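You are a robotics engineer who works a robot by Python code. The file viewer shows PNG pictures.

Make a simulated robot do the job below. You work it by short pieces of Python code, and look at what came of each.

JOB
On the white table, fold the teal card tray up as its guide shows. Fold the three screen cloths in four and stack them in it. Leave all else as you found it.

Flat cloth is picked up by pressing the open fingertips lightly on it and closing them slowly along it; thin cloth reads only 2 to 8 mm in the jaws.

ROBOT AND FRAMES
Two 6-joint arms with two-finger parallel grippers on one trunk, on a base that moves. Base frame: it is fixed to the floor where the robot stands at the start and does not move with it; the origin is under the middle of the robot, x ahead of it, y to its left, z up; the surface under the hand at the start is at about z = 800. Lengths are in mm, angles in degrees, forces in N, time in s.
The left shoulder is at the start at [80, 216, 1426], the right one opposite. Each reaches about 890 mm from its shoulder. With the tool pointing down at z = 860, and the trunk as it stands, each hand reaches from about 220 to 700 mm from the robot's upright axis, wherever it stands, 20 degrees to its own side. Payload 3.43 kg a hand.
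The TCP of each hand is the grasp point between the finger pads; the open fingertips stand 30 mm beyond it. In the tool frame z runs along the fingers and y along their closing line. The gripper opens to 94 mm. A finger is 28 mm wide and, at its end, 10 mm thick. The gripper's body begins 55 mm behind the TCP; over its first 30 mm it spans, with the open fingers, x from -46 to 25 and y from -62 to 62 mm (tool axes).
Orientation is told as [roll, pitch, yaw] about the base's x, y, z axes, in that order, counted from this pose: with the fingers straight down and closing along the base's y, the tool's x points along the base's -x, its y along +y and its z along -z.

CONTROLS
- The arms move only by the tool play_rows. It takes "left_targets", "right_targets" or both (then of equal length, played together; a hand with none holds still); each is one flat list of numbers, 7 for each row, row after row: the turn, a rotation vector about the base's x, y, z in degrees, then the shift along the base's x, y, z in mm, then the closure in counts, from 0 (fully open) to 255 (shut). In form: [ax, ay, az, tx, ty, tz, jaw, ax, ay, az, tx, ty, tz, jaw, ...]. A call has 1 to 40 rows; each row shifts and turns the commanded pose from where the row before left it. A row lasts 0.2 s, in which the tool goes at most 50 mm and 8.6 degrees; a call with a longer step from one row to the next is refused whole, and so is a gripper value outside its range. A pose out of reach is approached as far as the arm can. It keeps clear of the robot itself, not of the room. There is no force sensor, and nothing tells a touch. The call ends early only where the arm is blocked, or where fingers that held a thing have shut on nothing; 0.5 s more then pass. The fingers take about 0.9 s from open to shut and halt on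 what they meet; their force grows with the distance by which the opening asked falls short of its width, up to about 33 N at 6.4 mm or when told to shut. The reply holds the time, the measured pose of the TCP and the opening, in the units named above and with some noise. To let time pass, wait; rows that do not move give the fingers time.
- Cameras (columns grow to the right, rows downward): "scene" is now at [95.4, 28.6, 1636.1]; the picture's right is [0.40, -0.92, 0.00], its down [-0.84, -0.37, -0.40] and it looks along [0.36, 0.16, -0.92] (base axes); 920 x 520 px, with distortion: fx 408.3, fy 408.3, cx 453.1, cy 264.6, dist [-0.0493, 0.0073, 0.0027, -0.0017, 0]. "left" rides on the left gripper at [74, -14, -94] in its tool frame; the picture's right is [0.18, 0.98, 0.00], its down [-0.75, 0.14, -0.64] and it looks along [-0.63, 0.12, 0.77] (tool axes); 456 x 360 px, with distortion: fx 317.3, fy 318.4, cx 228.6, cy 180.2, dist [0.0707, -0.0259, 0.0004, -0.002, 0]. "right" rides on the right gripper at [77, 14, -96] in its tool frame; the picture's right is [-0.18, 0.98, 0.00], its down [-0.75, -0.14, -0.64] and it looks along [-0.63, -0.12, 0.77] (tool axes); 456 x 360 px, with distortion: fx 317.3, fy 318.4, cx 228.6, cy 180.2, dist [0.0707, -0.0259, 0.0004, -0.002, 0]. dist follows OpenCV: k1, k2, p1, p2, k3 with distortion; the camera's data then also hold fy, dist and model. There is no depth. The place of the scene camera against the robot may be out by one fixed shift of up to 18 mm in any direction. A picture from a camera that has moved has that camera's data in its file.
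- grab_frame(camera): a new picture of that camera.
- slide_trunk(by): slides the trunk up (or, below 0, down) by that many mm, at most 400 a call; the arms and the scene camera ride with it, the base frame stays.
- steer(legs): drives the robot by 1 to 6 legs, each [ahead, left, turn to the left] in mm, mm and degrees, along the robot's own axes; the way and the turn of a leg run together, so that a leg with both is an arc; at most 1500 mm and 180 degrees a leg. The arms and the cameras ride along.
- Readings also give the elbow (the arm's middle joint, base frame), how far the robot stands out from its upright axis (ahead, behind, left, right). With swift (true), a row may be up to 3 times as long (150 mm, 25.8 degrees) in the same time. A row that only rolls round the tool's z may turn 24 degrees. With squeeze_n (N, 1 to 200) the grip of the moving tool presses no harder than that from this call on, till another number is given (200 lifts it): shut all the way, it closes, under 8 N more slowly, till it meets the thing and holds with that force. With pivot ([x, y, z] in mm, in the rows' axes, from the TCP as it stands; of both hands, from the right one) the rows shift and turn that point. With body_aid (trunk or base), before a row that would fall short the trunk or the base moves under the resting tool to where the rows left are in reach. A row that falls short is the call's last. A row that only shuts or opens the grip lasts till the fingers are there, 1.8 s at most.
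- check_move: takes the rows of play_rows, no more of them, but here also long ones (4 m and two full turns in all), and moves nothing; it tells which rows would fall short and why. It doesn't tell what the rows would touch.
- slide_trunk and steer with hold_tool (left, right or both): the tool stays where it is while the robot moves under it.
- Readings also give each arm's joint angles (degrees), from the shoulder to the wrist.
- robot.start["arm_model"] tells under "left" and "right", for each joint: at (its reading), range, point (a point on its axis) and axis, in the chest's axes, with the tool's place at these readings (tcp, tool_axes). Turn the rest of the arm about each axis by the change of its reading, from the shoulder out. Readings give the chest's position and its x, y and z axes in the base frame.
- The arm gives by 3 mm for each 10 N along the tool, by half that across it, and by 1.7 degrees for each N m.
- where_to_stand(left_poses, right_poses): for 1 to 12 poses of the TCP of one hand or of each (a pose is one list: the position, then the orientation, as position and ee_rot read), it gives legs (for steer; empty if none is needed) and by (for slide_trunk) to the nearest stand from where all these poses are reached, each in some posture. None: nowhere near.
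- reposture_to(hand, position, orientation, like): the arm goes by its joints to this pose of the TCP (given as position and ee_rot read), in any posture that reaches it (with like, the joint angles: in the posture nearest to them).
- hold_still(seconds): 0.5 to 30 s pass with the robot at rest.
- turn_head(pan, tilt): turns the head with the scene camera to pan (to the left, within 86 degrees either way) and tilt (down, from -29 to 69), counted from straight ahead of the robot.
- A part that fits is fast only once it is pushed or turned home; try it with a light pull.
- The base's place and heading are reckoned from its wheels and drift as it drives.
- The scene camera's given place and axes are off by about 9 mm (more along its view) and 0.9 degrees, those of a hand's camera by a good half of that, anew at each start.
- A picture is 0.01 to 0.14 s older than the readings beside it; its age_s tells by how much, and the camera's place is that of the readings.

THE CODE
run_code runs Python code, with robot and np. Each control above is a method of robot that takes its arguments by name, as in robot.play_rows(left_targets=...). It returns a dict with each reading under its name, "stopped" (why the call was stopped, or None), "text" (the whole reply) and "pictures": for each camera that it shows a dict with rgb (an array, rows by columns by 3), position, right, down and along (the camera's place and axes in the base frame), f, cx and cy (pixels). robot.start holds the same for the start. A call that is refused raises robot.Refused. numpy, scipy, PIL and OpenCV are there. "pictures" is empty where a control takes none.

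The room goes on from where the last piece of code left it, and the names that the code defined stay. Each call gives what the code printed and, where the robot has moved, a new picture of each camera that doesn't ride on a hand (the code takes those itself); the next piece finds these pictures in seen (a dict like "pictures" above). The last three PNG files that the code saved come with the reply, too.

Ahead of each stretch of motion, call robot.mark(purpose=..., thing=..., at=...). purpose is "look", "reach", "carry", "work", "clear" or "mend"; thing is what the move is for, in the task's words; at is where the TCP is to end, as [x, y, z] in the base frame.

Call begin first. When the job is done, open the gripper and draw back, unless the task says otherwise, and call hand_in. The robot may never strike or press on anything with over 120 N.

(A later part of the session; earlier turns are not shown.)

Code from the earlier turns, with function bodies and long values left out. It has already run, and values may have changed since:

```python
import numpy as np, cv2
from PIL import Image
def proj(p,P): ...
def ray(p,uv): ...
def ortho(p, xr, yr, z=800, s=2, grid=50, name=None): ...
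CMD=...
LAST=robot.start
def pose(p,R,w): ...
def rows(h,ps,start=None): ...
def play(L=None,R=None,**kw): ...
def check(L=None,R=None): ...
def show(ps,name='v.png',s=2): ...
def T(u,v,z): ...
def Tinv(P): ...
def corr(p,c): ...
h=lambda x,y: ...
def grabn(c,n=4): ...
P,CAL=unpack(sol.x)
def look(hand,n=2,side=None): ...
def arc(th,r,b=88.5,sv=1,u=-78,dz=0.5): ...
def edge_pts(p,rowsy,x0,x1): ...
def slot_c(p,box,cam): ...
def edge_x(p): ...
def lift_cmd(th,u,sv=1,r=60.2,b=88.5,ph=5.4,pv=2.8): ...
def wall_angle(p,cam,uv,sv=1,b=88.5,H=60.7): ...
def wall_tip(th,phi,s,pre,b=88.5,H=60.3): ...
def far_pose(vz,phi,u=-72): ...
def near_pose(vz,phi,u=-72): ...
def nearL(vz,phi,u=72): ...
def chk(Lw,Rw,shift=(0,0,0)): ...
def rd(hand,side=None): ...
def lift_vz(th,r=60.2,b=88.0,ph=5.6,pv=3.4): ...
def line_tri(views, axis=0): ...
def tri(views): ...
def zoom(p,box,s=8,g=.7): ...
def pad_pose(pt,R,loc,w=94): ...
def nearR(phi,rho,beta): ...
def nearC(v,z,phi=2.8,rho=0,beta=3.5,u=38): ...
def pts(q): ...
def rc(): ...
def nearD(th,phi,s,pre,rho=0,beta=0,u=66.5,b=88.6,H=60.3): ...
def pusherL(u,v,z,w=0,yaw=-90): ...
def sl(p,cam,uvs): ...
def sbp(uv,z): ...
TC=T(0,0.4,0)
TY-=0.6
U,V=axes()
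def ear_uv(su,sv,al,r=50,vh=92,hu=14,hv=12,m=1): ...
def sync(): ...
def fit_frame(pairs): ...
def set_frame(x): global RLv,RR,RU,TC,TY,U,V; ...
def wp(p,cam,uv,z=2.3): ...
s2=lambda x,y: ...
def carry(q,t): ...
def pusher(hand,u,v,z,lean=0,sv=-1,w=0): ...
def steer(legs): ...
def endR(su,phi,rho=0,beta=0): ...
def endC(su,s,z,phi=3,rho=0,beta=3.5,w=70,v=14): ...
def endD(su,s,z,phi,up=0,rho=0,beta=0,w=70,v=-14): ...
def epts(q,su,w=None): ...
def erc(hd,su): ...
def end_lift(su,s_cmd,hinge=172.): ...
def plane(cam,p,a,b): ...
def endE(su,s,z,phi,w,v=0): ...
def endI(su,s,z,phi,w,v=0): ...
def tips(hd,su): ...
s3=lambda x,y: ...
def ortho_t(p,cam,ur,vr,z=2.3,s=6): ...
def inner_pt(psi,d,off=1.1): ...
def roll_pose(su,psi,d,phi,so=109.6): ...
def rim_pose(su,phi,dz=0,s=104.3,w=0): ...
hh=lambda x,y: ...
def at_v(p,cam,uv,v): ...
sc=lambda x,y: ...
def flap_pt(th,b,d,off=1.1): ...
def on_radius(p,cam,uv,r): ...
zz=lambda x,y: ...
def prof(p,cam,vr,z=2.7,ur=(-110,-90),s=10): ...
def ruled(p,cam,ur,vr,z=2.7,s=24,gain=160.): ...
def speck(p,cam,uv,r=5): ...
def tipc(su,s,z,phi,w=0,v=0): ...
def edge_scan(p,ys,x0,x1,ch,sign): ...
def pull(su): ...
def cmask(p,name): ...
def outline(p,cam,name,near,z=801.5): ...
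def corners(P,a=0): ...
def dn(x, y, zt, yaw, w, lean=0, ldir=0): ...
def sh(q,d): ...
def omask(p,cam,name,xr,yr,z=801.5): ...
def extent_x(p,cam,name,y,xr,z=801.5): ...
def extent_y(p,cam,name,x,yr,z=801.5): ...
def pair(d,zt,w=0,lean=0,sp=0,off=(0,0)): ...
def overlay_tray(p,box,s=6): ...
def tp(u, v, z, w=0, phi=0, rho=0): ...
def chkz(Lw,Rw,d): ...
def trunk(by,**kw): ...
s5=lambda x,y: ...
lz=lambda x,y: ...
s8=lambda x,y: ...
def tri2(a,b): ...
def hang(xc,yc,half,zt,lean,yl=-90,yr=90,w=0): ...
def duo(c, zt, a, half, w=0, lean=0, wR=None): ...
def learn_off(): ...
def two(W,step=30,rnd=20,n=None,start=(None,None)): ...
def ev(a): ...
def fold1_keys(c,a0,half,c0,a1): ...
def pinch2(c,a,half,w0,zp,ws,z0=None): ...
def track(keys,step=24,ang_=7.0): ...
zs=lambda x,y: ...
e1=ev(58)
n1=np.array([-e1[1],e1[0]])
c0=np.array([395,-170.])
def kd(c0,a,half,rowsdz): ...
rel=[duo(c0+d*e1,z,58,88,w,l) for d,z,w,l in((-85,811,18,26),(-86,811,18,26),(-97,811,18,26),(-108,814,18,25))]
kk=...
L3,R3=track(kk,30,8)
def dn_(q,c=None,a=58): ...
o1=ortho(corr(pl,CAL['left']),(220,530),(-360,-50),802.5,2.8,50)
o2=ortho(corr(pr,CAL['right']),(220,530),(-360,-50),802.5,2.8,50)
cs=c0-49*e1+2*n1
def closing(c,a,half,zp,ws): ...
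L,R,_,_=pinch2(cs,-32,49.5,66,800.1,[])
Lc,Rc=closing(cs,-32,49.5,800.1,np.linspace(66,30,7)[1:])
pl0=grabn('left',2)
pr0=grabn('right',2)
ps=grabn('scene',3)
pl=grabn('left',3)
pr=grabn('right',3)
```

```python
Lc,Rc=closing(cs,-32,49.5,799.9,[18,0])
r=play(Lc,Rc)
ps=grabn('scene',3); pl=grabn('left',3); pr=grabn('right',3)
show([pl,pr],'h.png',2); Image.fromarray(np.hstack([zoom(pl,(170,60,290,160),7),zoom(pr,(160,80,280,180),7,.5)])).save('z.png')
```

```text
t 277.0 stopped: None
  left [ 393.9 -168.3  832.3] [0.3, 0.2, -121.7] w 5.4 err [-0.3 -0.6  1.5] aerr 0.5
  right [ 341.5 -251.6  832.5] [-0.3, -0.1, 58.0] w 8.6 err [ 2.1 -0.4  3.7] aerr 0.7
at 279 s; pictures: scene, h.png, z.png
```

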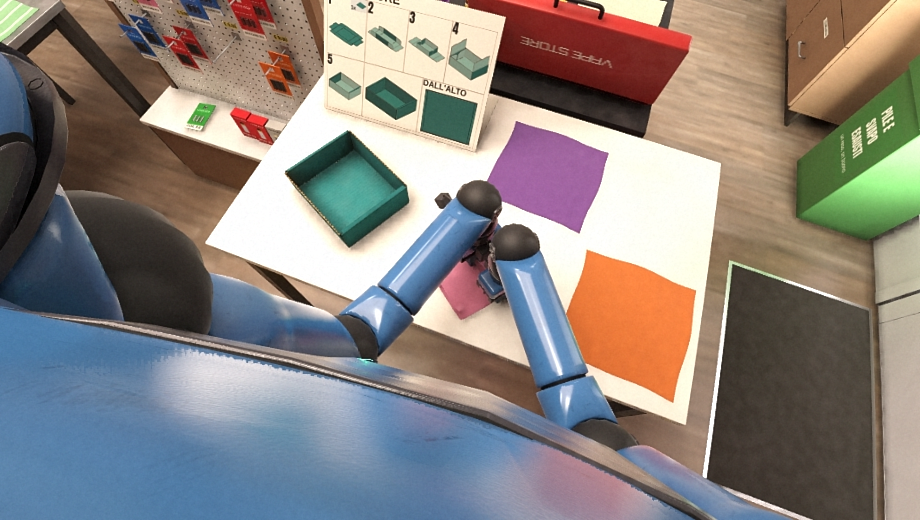

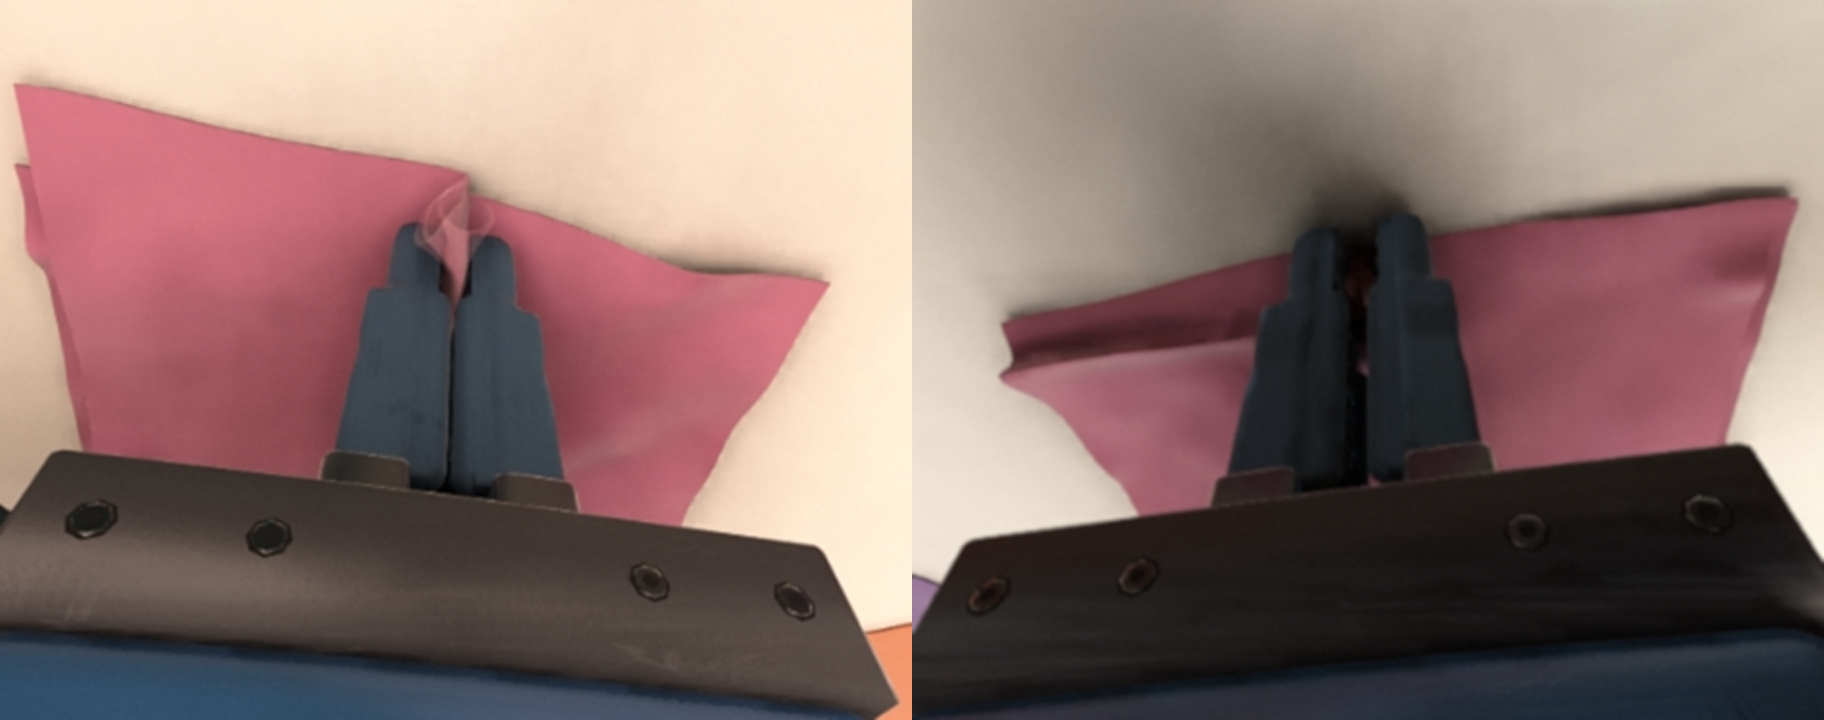

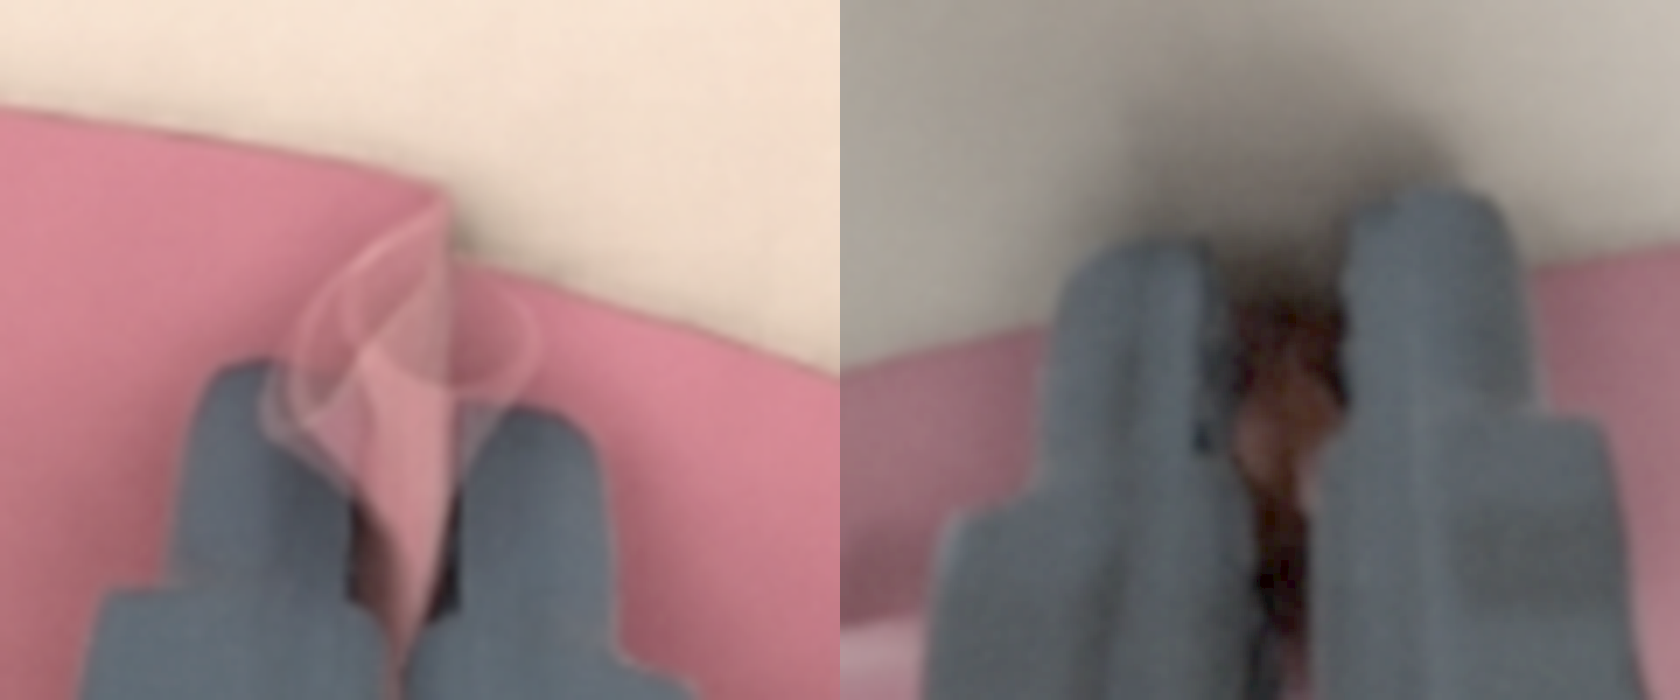

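```python
robot.mark(purpose='carry',thing='pink screen cloth',at=[float(x) for x in duo(cs,850,-32,49.5)[0]['p']])
L,R=track([(*cs,800,-32,49.5,0,0),(*cs,850,-32,49.5,0,0)],14)
r=play(L,R)
ps=grabn('scene',3); pl=grabn('left',1); pr=grabn('right',1)
show([pl,pr],'h.png',2)
```

```text
t 281.0 stopped: None
  left [ 393.3 -168.   880.2] [0.1, 0.1, -121.7] w 5.8 err [-0.9 -0.3 -0.8] aerr 0.6
  right [ 341.3 -252.2  880. ] [-0.3, 0.0, 57.9] w 6.8 err [ 1.9 -1.   1. ] aerr 0.6
at 282 s; pictures: scene, h.png
```

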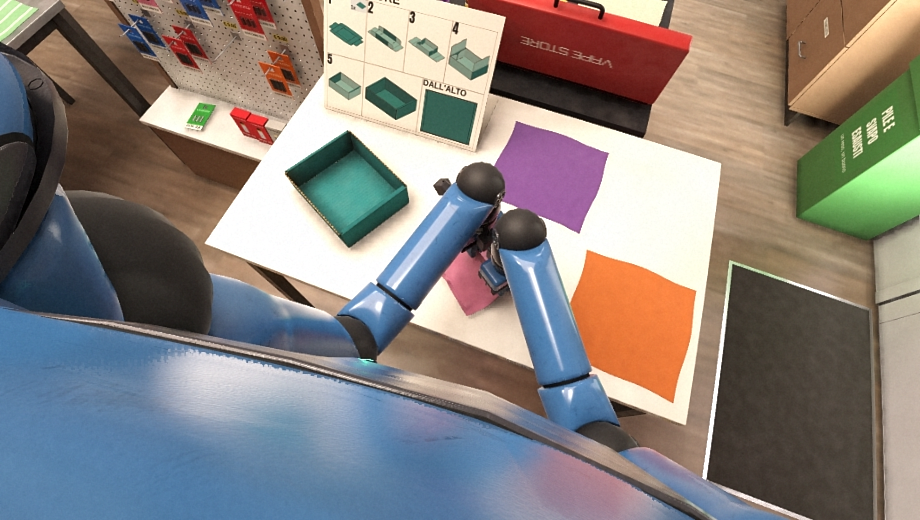

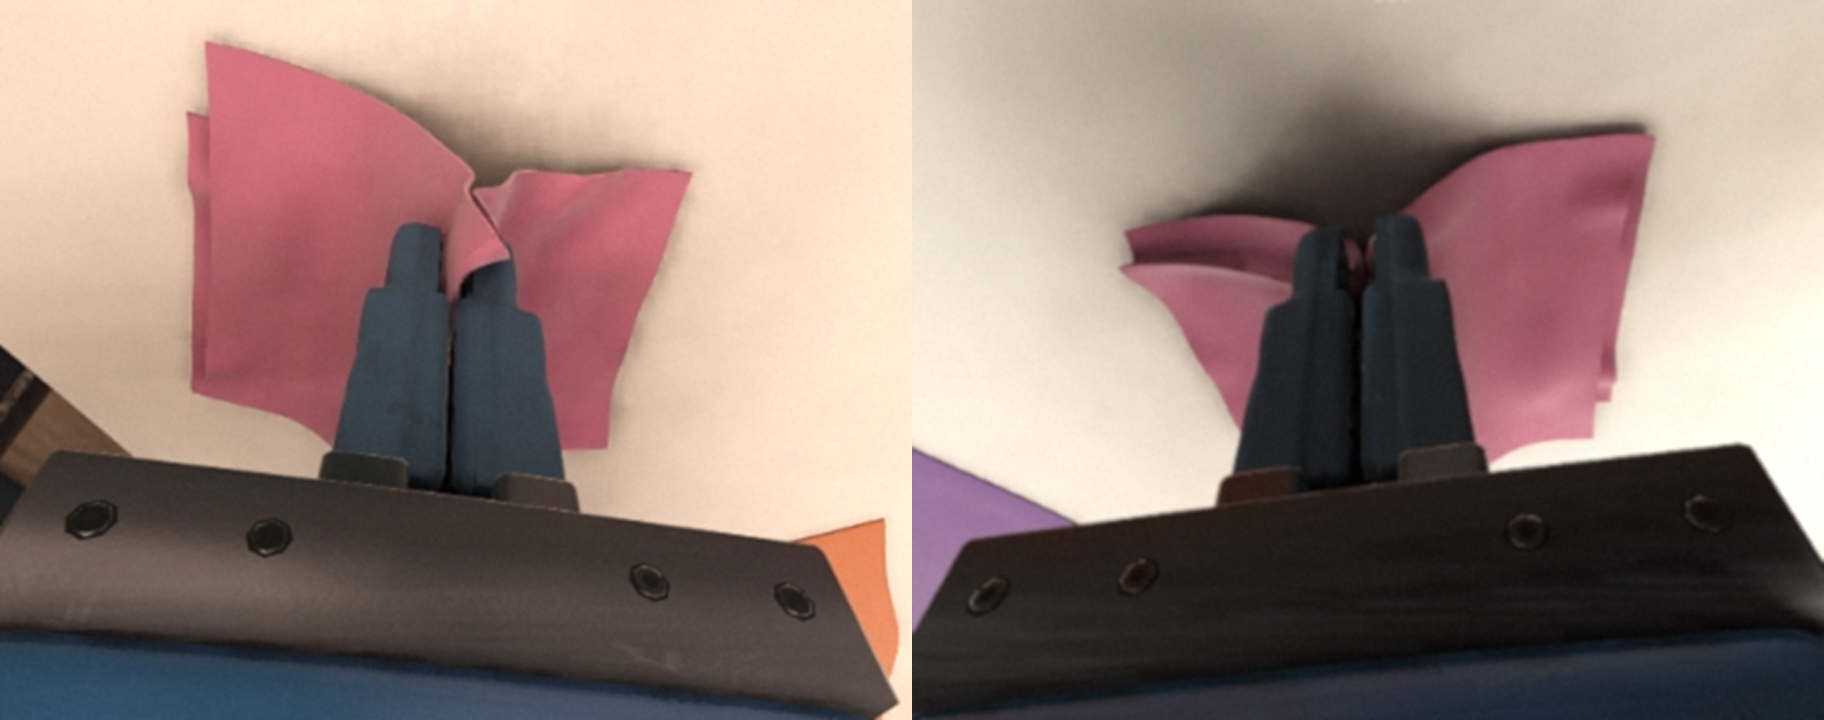

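```python
print(TC,TY)
def kt(u,half,rows_): return [(*T(u,v,0)[:2],z,TY,half,w,l) for v,z,w,l in rows_]
up=[(*cs,850,-32,49.5,0,0),(*cs,905,-31,49.5,0,1),(*(cs+[14,14]),950,-27,49.5,0,7),(*(cs+[34,40]),980,TY,49.5,0,12)]
Lu,Ru=track(up,22); r=check(Lu,Ru)
for dy in (226,200,180):
    k=[(*(cs+[34,40+dy]),980,TY,49.5,0,12)]+kt(-9.5,49.5,[(45,980,0,12),(62,950,0,8),(64,905,0,4),(45,880,0,7),(-18,812,0,18),(-48,813,16,8),(-45,890,16,4)])
    L,R=track(k,40,8)
    print(dy,len(L),chkz(L,R,(0,dy,0)) if 0 else None)
    L=Lu[1::2]+[pose(q['p']-[0,dy,0],q['R'],q['w']) for q in L]; R=Ru[1::2]+[pose(q['p']-[0,dy,0],q['R'],q['w']) for q in R]
    print(check(L,R)['text'][:0])
```

```text
[430.37949602 158.77240402 800.        ] -23.58942131831324
every row is in reach
226 13 None
right hand would fall short: row 13 (row 13: the arm would meet the other arm; short by 3.0 mm and 0.0 degrees; no clear posture reaches the last pose from here; it does with the base -100.0 mm ahead and 0.0 to the left and the trunk moved by -150.0; with body_aid the robot looks for a place from which the rows are in reach)

200 13 None
right hand would fall short: row 13 (row 13: the arm would meet the other arm; short by 33.0 mm and 4.0 degrees; the last pose is in reach with the trunk moved by -100.0 mm; with body_aid the robot looks for a place from which the rows are in reach)

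180 14 None
right hand would fall short: row 13, 14 (row 13: the arm would meet the other arm; short by 32.0 mm and 4.0 degrees; the last pose is in reach with the trunk moved by -100.0 mm; with body_aid the robot looks for a place from which the rows are in reach)
at 286 s; pictures: scene
```

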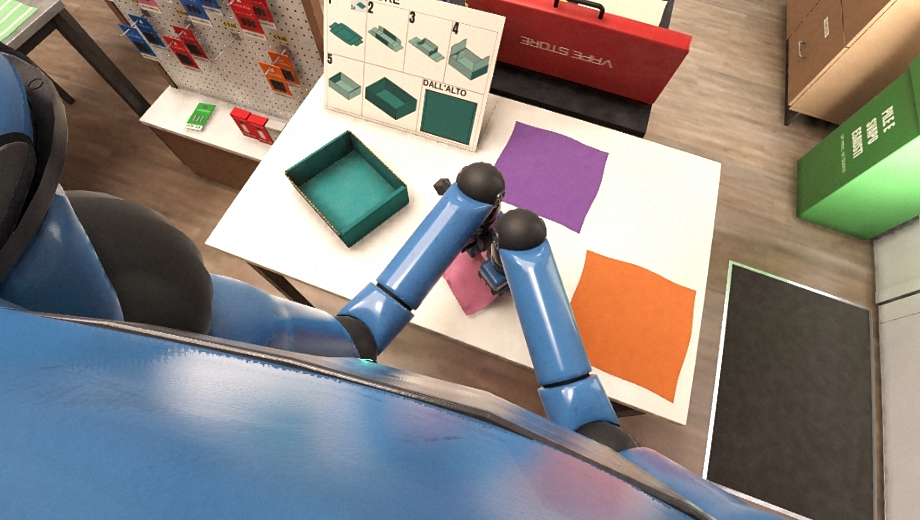

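```python
def shifted(Q,d): return [pose(q['p']-np.array(d,float),q['R'],q['w']) for q in Q]
def chk(L,R):
    t=robot.check_move(left_targets=rows('left',L),right_targets=rows('right',R))['text']; return t[:260]
for dy in (226,260,300):
    k=[(*(cs+[34,40+dy]),980,TY,49.5,0,12)]+kt(-9.5,49.5,[(45,980,0,12),(62,950,0,8),(64,905,0,4),(45,880,0,7),(-18,812,0,18),(-48,813,16,8),(-45,890,16,4)])
    L,R=track(k,18,8)
    print(dy,len(L),len(Lu),chk(Lu+shifted(L,(0,dy,0)),Ru+shifted(R,(0,dy,0))))
```

```text
226 25 9 every row is in reach
260 24 9 every row is in reach
300 23 9 every row is in reach
at 289 s; pictures: scene
```

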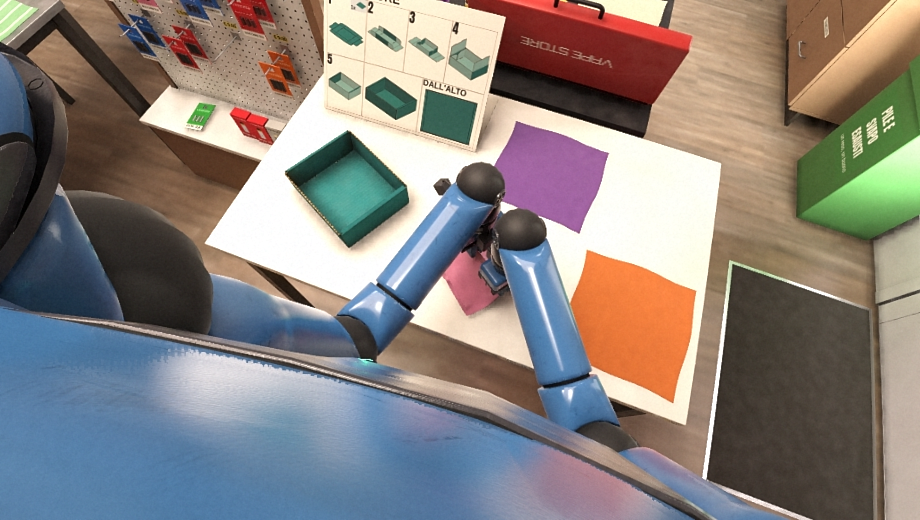

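```python
robot.mark(purpose='carry',thing='pink screen cloth',at=[float(x) for x in Lu[-1]['p']])
r=play(Lu,Ru)
pl=grabn('left',1); pr=grabn('right',1); ps=grabn('scene',1)
show([pl,pr],'h.png',2)
```

```text
t 291.3 stopped: None
  left [ 415.3 -121.5 1009.5] [12.3, -0.1, -113.4] w 5.4 err [-0.7  0.3 -0.8] aerr 0.3
  right [ 375.9 -212.8 1009.8] [-12.1, 0.0, 66.2] w 6.8 err [ 1.8 -0.7  1.5] aerr 0.4
at 292 s; pictures: scene, h.png
```

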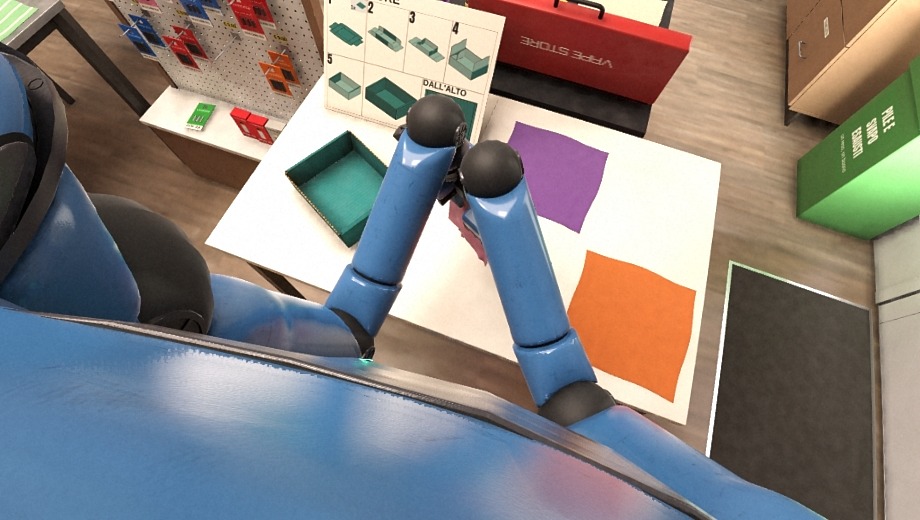

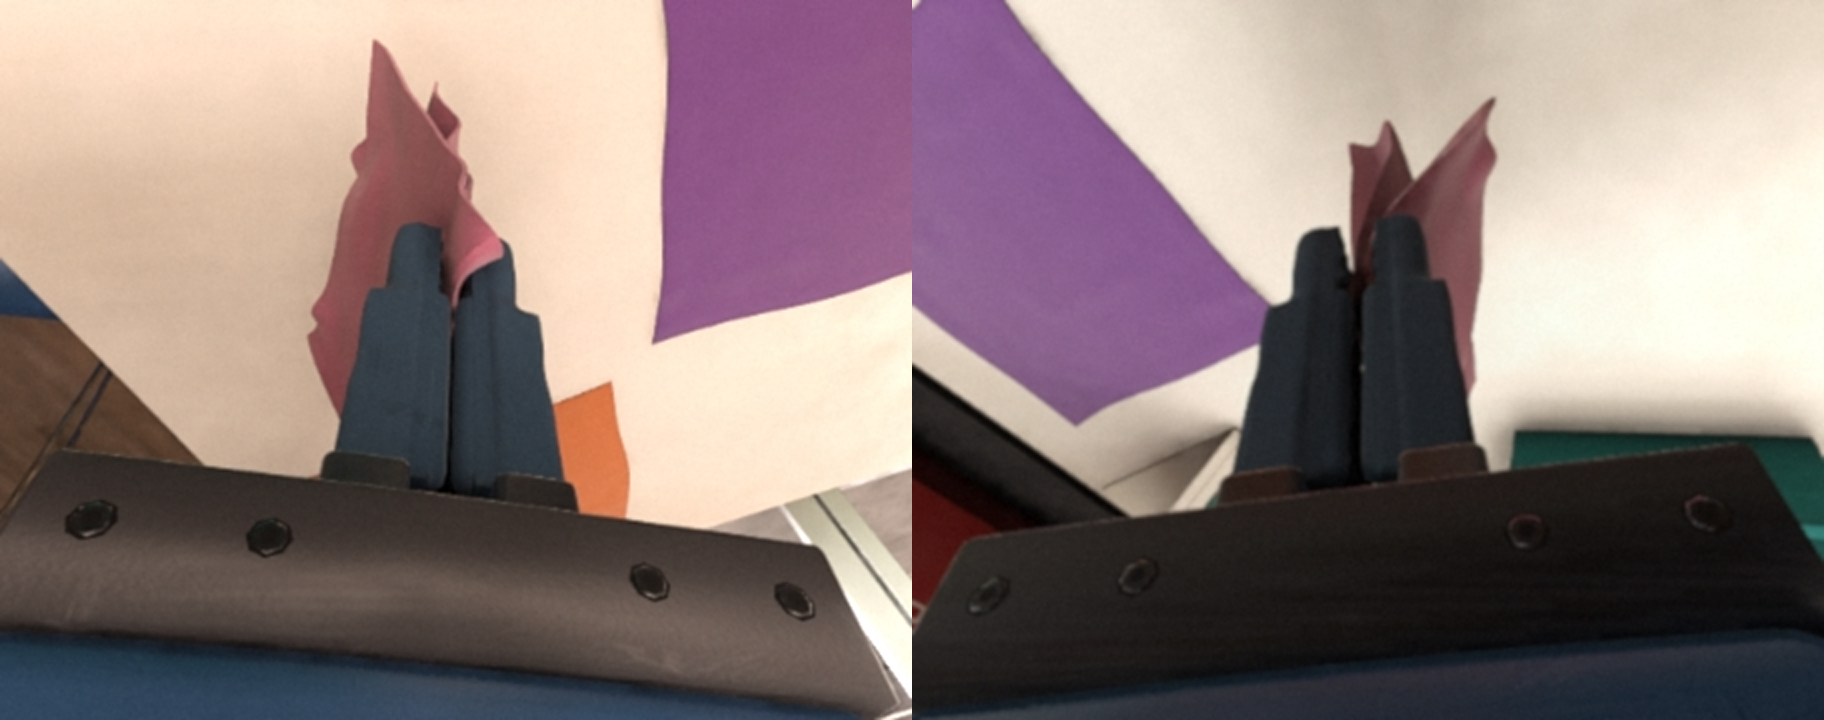

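```python
def hang(cam,p,uv,c,a,zt,off):
    # point on the ray where it meets the plane at `off` along the hands' line; gives (along closing dir, along line, below tips)
    q=corr(p,CAL[cam]); d=ray(q,[uv])[0]; e=ev(a); n=np.array([-e[1],e[0]]); o=q['position']
    t=(off-(o[:2]-c)@n)/(d[:2]@n); P=o+t*d
    return np.round([(P[:2]-c)@e,off,zt-P[2]],1)
ch=cs+[34,40]
Image.fromarray(zoom(ps,(430,180,520,280),8)).save('z.png')
P=tri([('scene',ps,(486,265)),('right',pr,hh(1494,97))]); print(dn_(P,ch,TY),980-P[2])
for off in (62,72,80):
    print('L near',hang('left',pl,h(375,40),ch,TY,980,off),'L far',hang('left',pl,h(436,84),ch,TY,980,off-10))
for off in (-50,-55,-60):
    print('R near',hang('right',pr,hh(1494,97),ch,TY,980,off),'R far',hang('right',pr,hh(1389,121),ch,TY,980,off))
```

```text
[-23.7 -52.7] 94.09225453448437
L near [ -4.   62.  137.9] L far [ 20.4  52.  129.6]
L near [ -9.3  72.  100.3] L far [12.8 62.  97.7]
L near [-13.5  80.   70.3] L far [ 6.7 70.  72.2]
R near [-23.1 -50.  104.3] R far [ 12.6 -50.   93.7]
R near [-24.4 -55.   90. ] R far [  9.2 -55.   80.1]
R near [-25.6 -60.   75.8] R far [  5.7 -60.   66.5]
at 292 s; pictures: z.png
```

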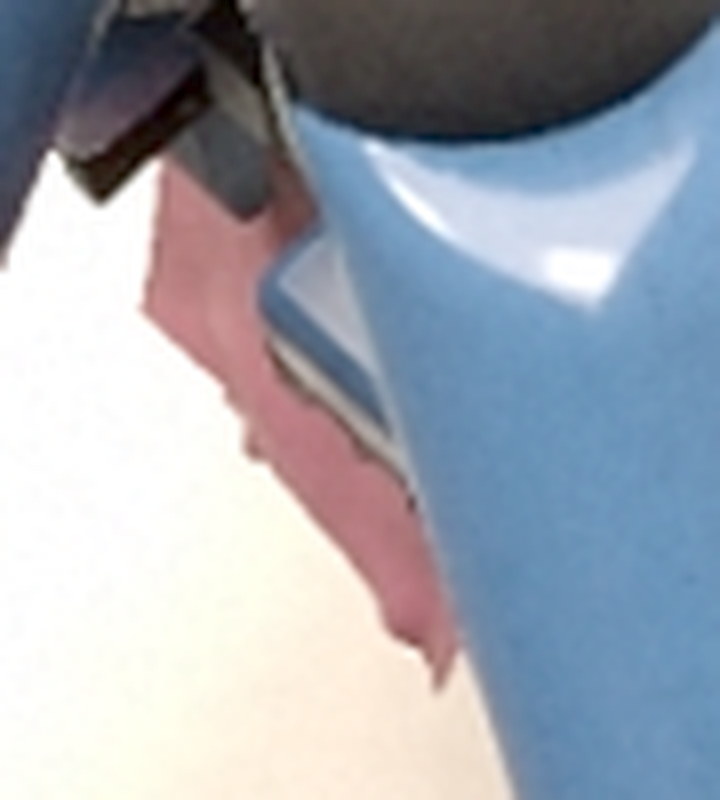

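```python
for dx,dy in ((24,276),(0,276),(0,300)):
    k=[(*(ch+[dx,dy]),980,TY,49.5,0,12)]+kt(-9.5,49.5,[(-35,975,0,11),(-45,945,0,5),(-66,908,0,0),(-55,890,0,-3),(28,813,0,-17),(50,813,16,-8),(47,880,16,-3),(0,930,16,3)])
    L,R=track(k,18,8)
    print(dx,dy,len(L),chk(shifted(L,(dx,dy,0)),shifted(R,(dx,dy,0))))
```

```text
24 276 26 every row is in reach
0 276 26 every row is in reach
0 300 24 every row is in reach
at 295 s; pictures: scene
```

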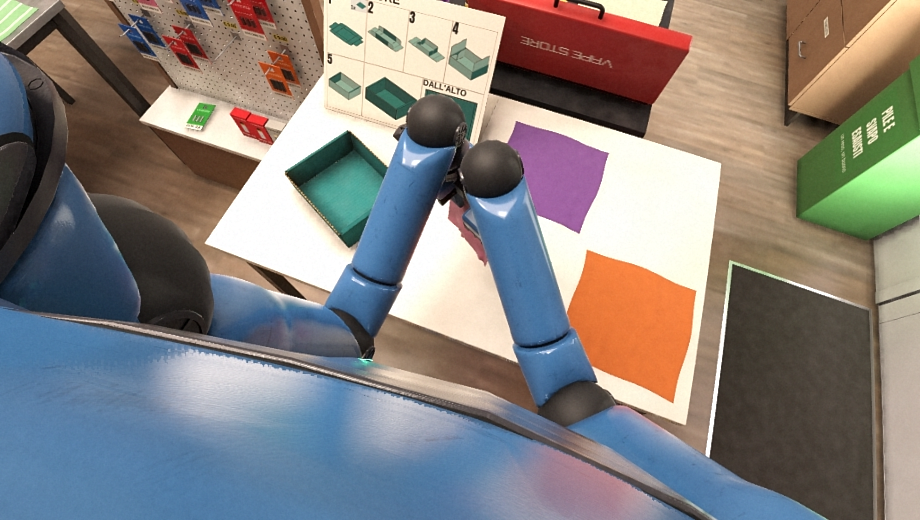

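```python
robot.mark(purpose='carry',thing='pink screen cloth',at=[float(x) for x in CMD['left']['p']+[0,280,0]])
r=steer([[0,280,0]])
pl=grabn('left',2); pr=grabn('right',2); ps=grabn('scene',2)
def ov(p,cam,s=2):
    im=cv2.resize(p['rgb'],None,fx=s,fy=s,interpolation=cv2.INTER_CUBIC); im=((im/255.)**.75*255).astype(np.uint8); q=corr(p,CAL[cam])
    for (hu,hv,z) in ((108.3,88,67.4),(99.5,87,2.7),(110.3,89.5,.4)):
        C=[T(a*hu,b*hv,z) for a,b in((1,1),(1,-1),(-1,-1),(-1,1),(1,1))]
        P=np.vstack([np.linspace(C[i],C[i+1],20) for i in range(4)])
        uv=(proj(q,P)+.5)*s
        ok=(np.abs(uv-np.array([q['cx'],q['cy']])*s)<np.array([q['cx'],q['cy']])*s*1.15).all(1)
        for i in range(len(uv)-1):
            if ok[i] and ok[i+1]: cv2.line(im,tuple(int(x) for x in uv[i]),tuple(int(x) for x in uv[i+1]),(255,0,0),1)
    return im
Image.fromarray(np.hstack([ov(pl,'left'),ov(pr,'right')])).save('h.png')
```

```text
t 298.8 stopped: None
  left [ 417.   155.7 1009.5] [12.2, 0.0, -113.7] w 5.4 err [-0.7  0.3 -0.8] aerr 0.3
  right [ 377.4   64.5 1009.4] [-12.1, 0.1, 65.9] w 3.2 err [ 1.8 -0.7  1.5] aerr 0.4
[-54.9, -15.2, -0.6]
at 300 s; pictures: scene, h.png
```

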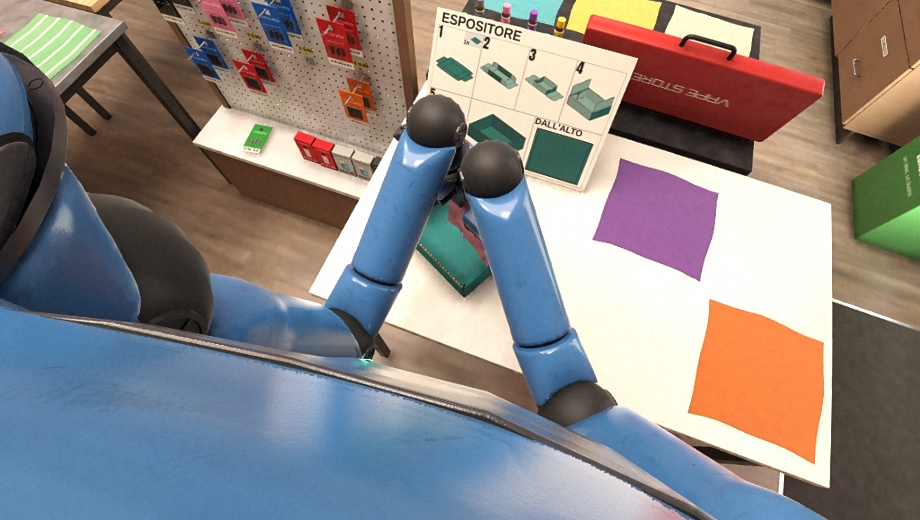

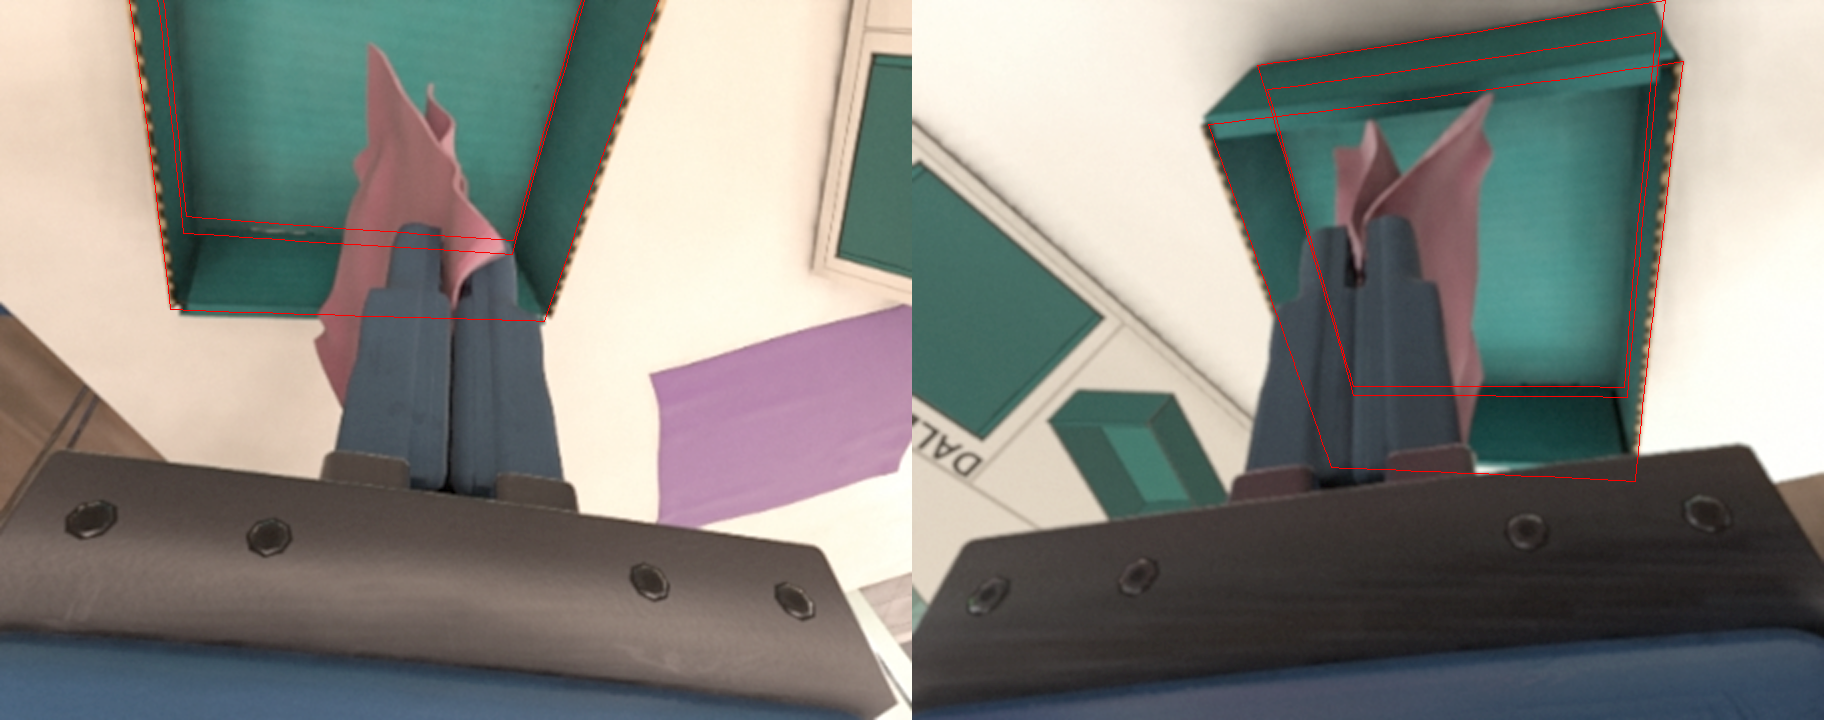

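```python
cur=(np.array(LAST['left_position'])+np.array(LAST['right_position']))[:2]/2+30*np.sin(np.radians(12))*V[:2]
k=[(*cur,980,TY,49.5,0,12)]+kt(-11,49.5,[(-25,976,0,11),(-43,948,0,5),(-60,913,0,0),(-52,895,0,-3),(-22,866,0,-8)])
L,R=track(k,18,7)
robot.mark(purpose='carry',thing='pink screen cloth',at=[float(x) for x in kt(-11,49.5,[(30,813,0,-17)])[0][:2]]+[842.])
r=play(L,R)
pl=grabn('left',1); pr=grabn('right',1)
Image.fromarray(np.hstack([ov(pl,'left'),ov(pr,'right')])).save('h.png')
```

```text
t 303.4 stopped: None
  left [428.7 202.6 895.7] [-7.5, -0.3, -113.3] w 5.4 err [-1.4  0.6 -1. ] aerr 0.3
  right [389.3 111.4 896.3] [7.8, -0.5, 66.2] w 3.2 err [ 1.2 -0.4  1.6] aerr 0.8
at 304 s; pictures: scene, h.png
```

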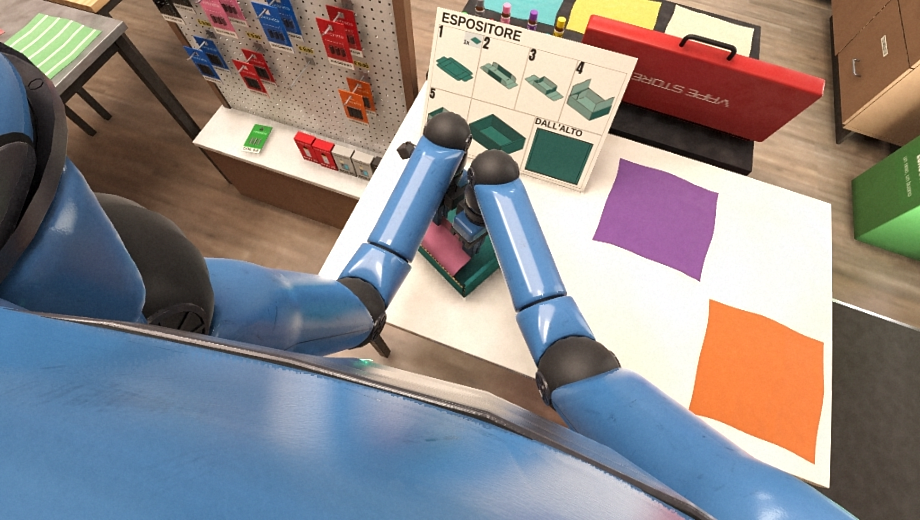

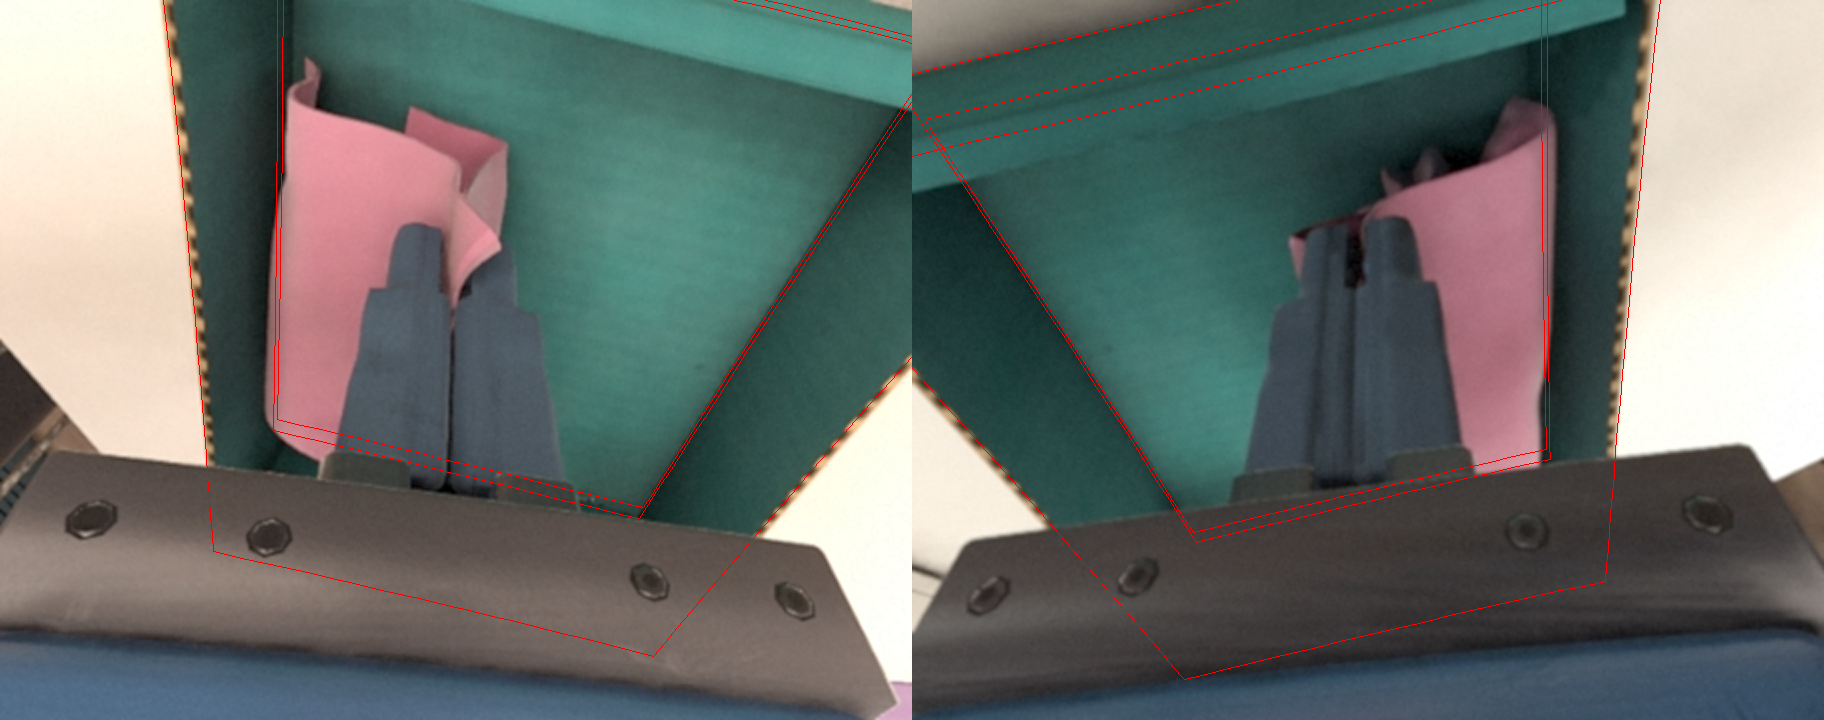

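```python
for nm,(cam,p,uv,z) in dict(lowL=('left',pl,h(411,107),3.5),lowLbend=('left',pl,h(507,143),5),upL=('left',pl,h(306,58),3.5),lowR1=('right',pr,hh(1383,168),4),lowR2=('right',pr,hh(1430,148),4),upR=('right',pr,hh(1514,97),4)).items():
    print(nm,np.round(Tinv(wp(p,cam,uv,z)),1))
Image.fromarray(np.hstack([zoom(pl,(120,15,270,150),6,.6),zoom(pr,(180,30,330,165),6,.5)])).save('z.png')
```

```text
lowL [ 53.3 -46.9   3.5]
lowLbend [ 50.6 -15.9   5. ]
upL [ 59.2 -79.7   3.5]
lowR1 [-56.8 -34.8   4. ]
lowR2 [-59.5 -50.7   4. ]
upR [-68.6 -78.1   4. ]
at 304 s; pictures: z.png
```

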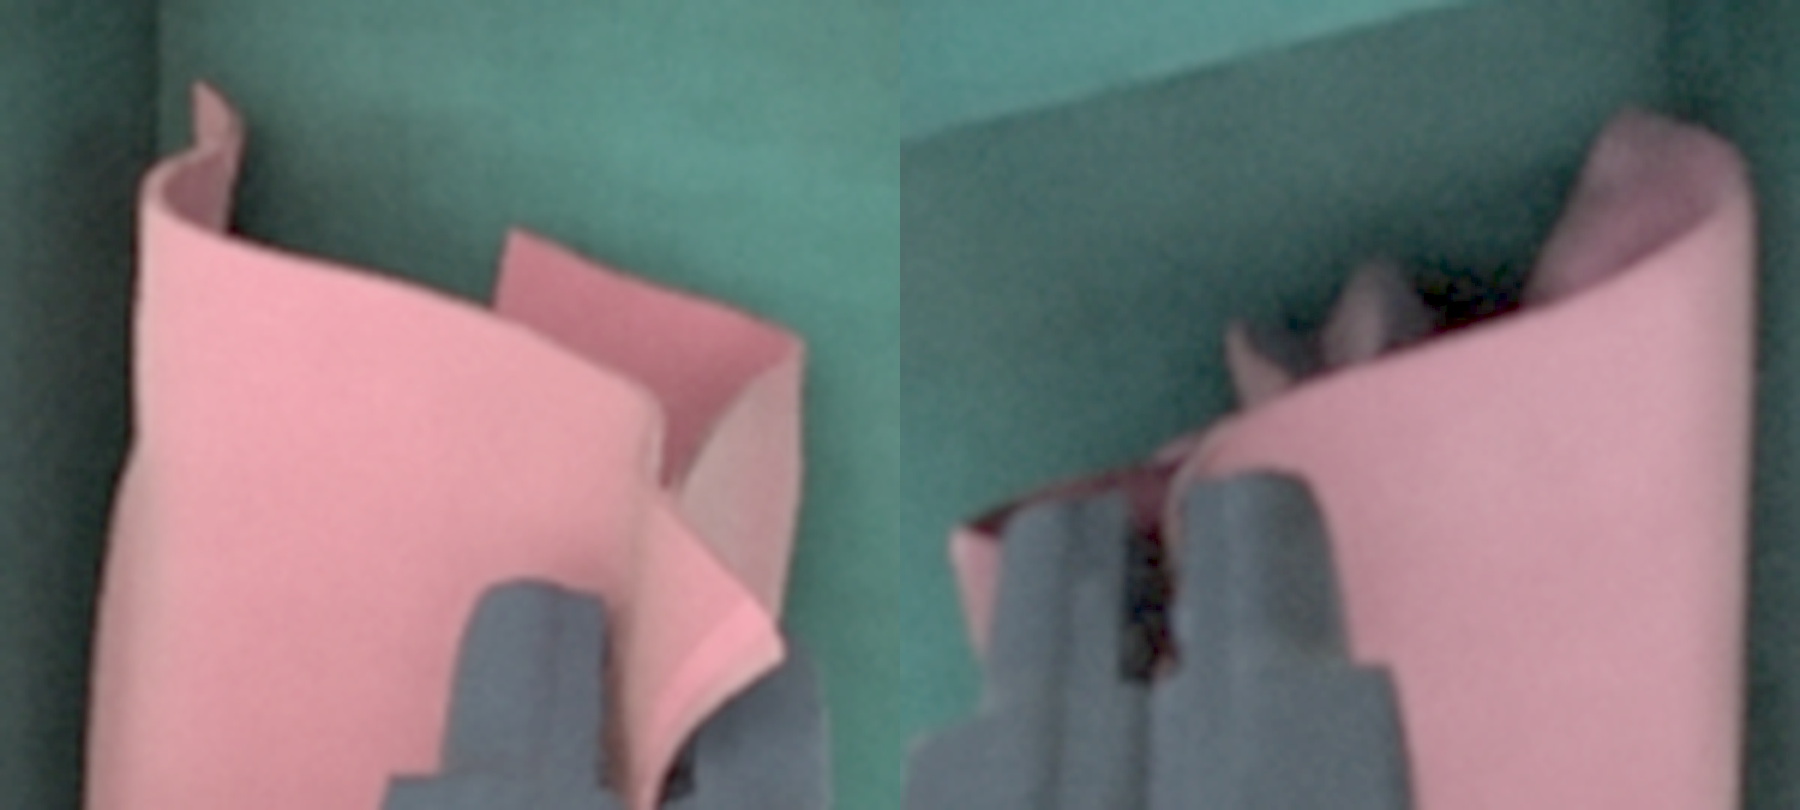

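```python
k=kt(-9,49.5,[(-22,866,0,-8),(20,852,0,-11),(44,830,0,-13),(47,814,0,-12)])
k[0]=kt(-11,49.5,[(-22,866,0,-8)])[0]
L,R=track(k,16,7)
r=play(L,R)
pl=grabn('left',1); pr=grabn('right',1)
Image.fromarray(np.hstack([ov(pl,'left'),ov(pr,'right')])).save('h.png')
```

```text
t 308.7 stopped: None
  left [495.  176.2 843.3] [-11.7, -0.1, -113.3] w 5.4 err [-1.   0.8 -1. ] aerr 0.4
  right [455.9  85.2 845.3] [11.8, -0.2, 66.2] w 3.2 err [1.8 0.  3. ] aerr 0.6
at 309 s; pictures: scene, h.png
```

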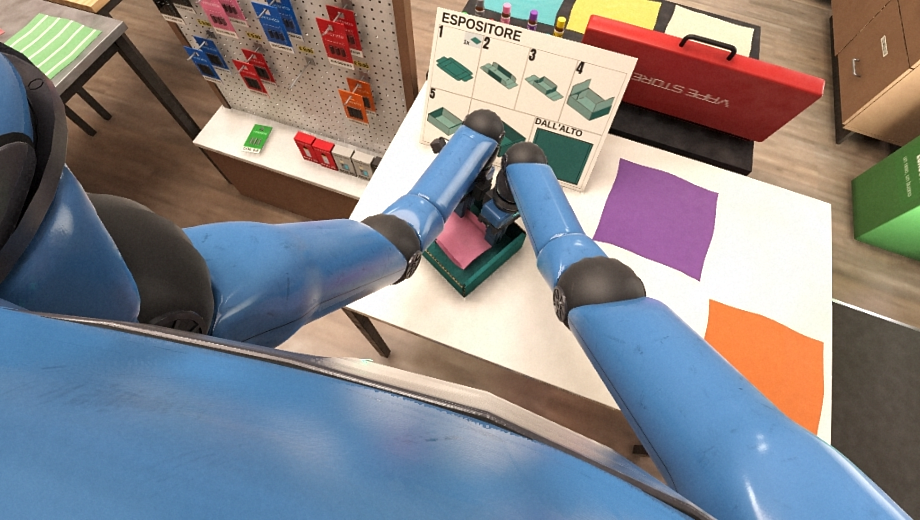

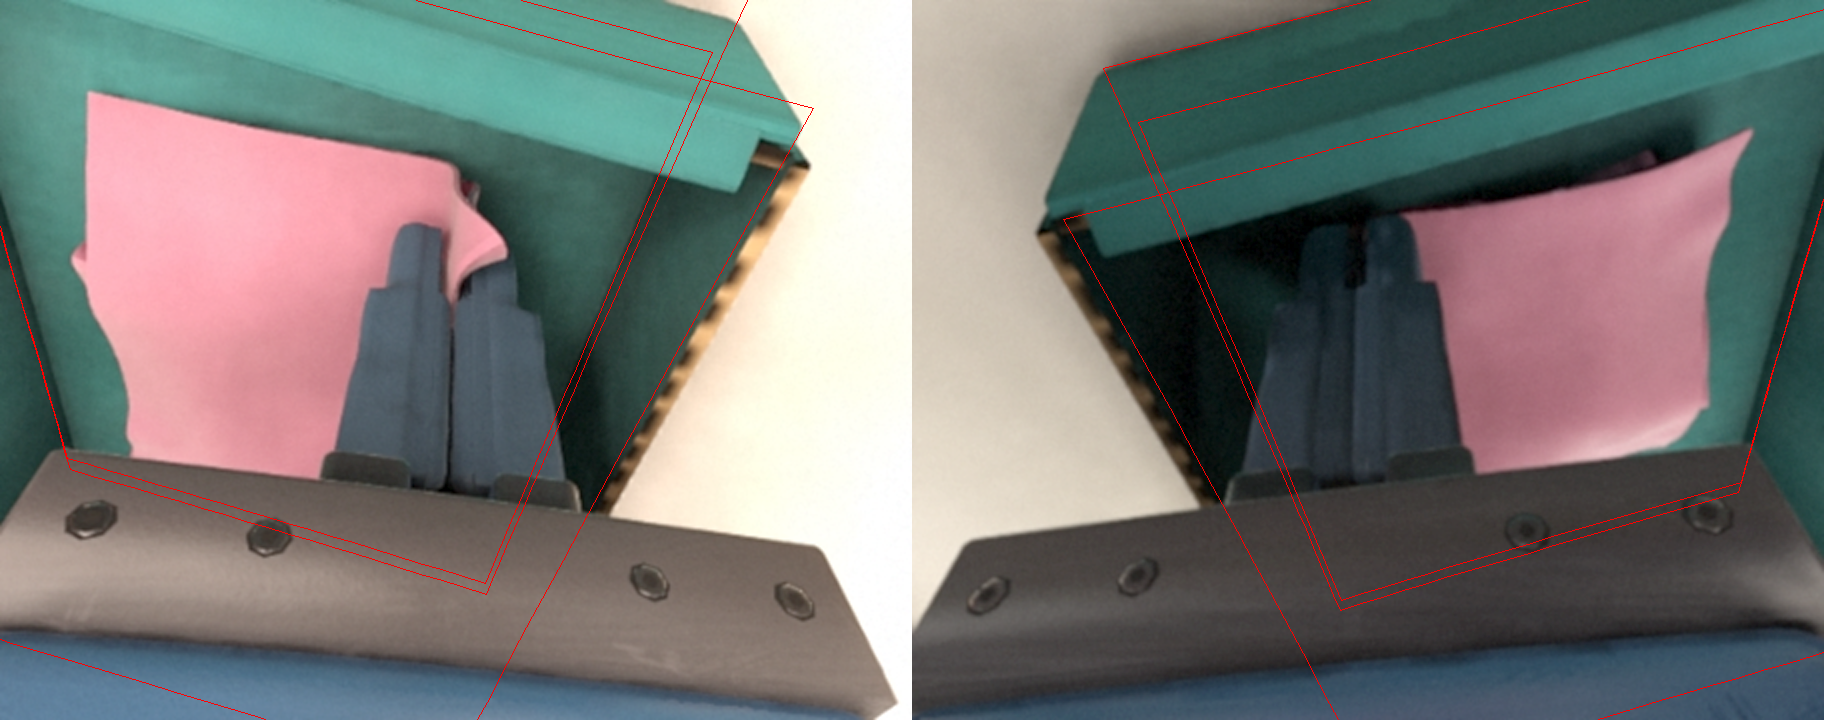

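```python
def qk(rows_): 
    Q=[duo(p[:2],p[2],p[3],p[4],p[5],p[6]) for p in rows_]; return [q[0] for q in Q],[q[1] for q in Q]
L,R=qk(kt(-9,49.5,[(47,814,15,-12),(53,813,15,-6),(60,813,15,0),(64,816,15,3),(65,828,15,3),(64,850,15,3),(60,878,17,3)]))
L2_,R2_=qk(kt(-9,51,[(48,900,22,3),(30,912,28,4)]))
print(chk(L+L2_,R+R2_))
robot.mark(purpose='clear',thing='pink screen cloth',at=[float(x) for x in L2_[-1]['p']])
r=play(L+L2_,R+R2_)
pl=grabn('left',2); pr=grabn('right',2)
show([pl,pr],'h.png',2)
```

```text
every row is in reach
t 314.9 stopped: None
  left [471.1 187.9 942.8] [4.3, -0.1, -113.3] w 28.4 err [-2.3  1.  -0.1] aerr 0.4
  right [430.5  94.  942.7] [-4.3, -0.1, 66.2] w 28.1 err [0.3 0.1 1.8] aerr 0.6
at 315 s; pictures: scene, h.png
```

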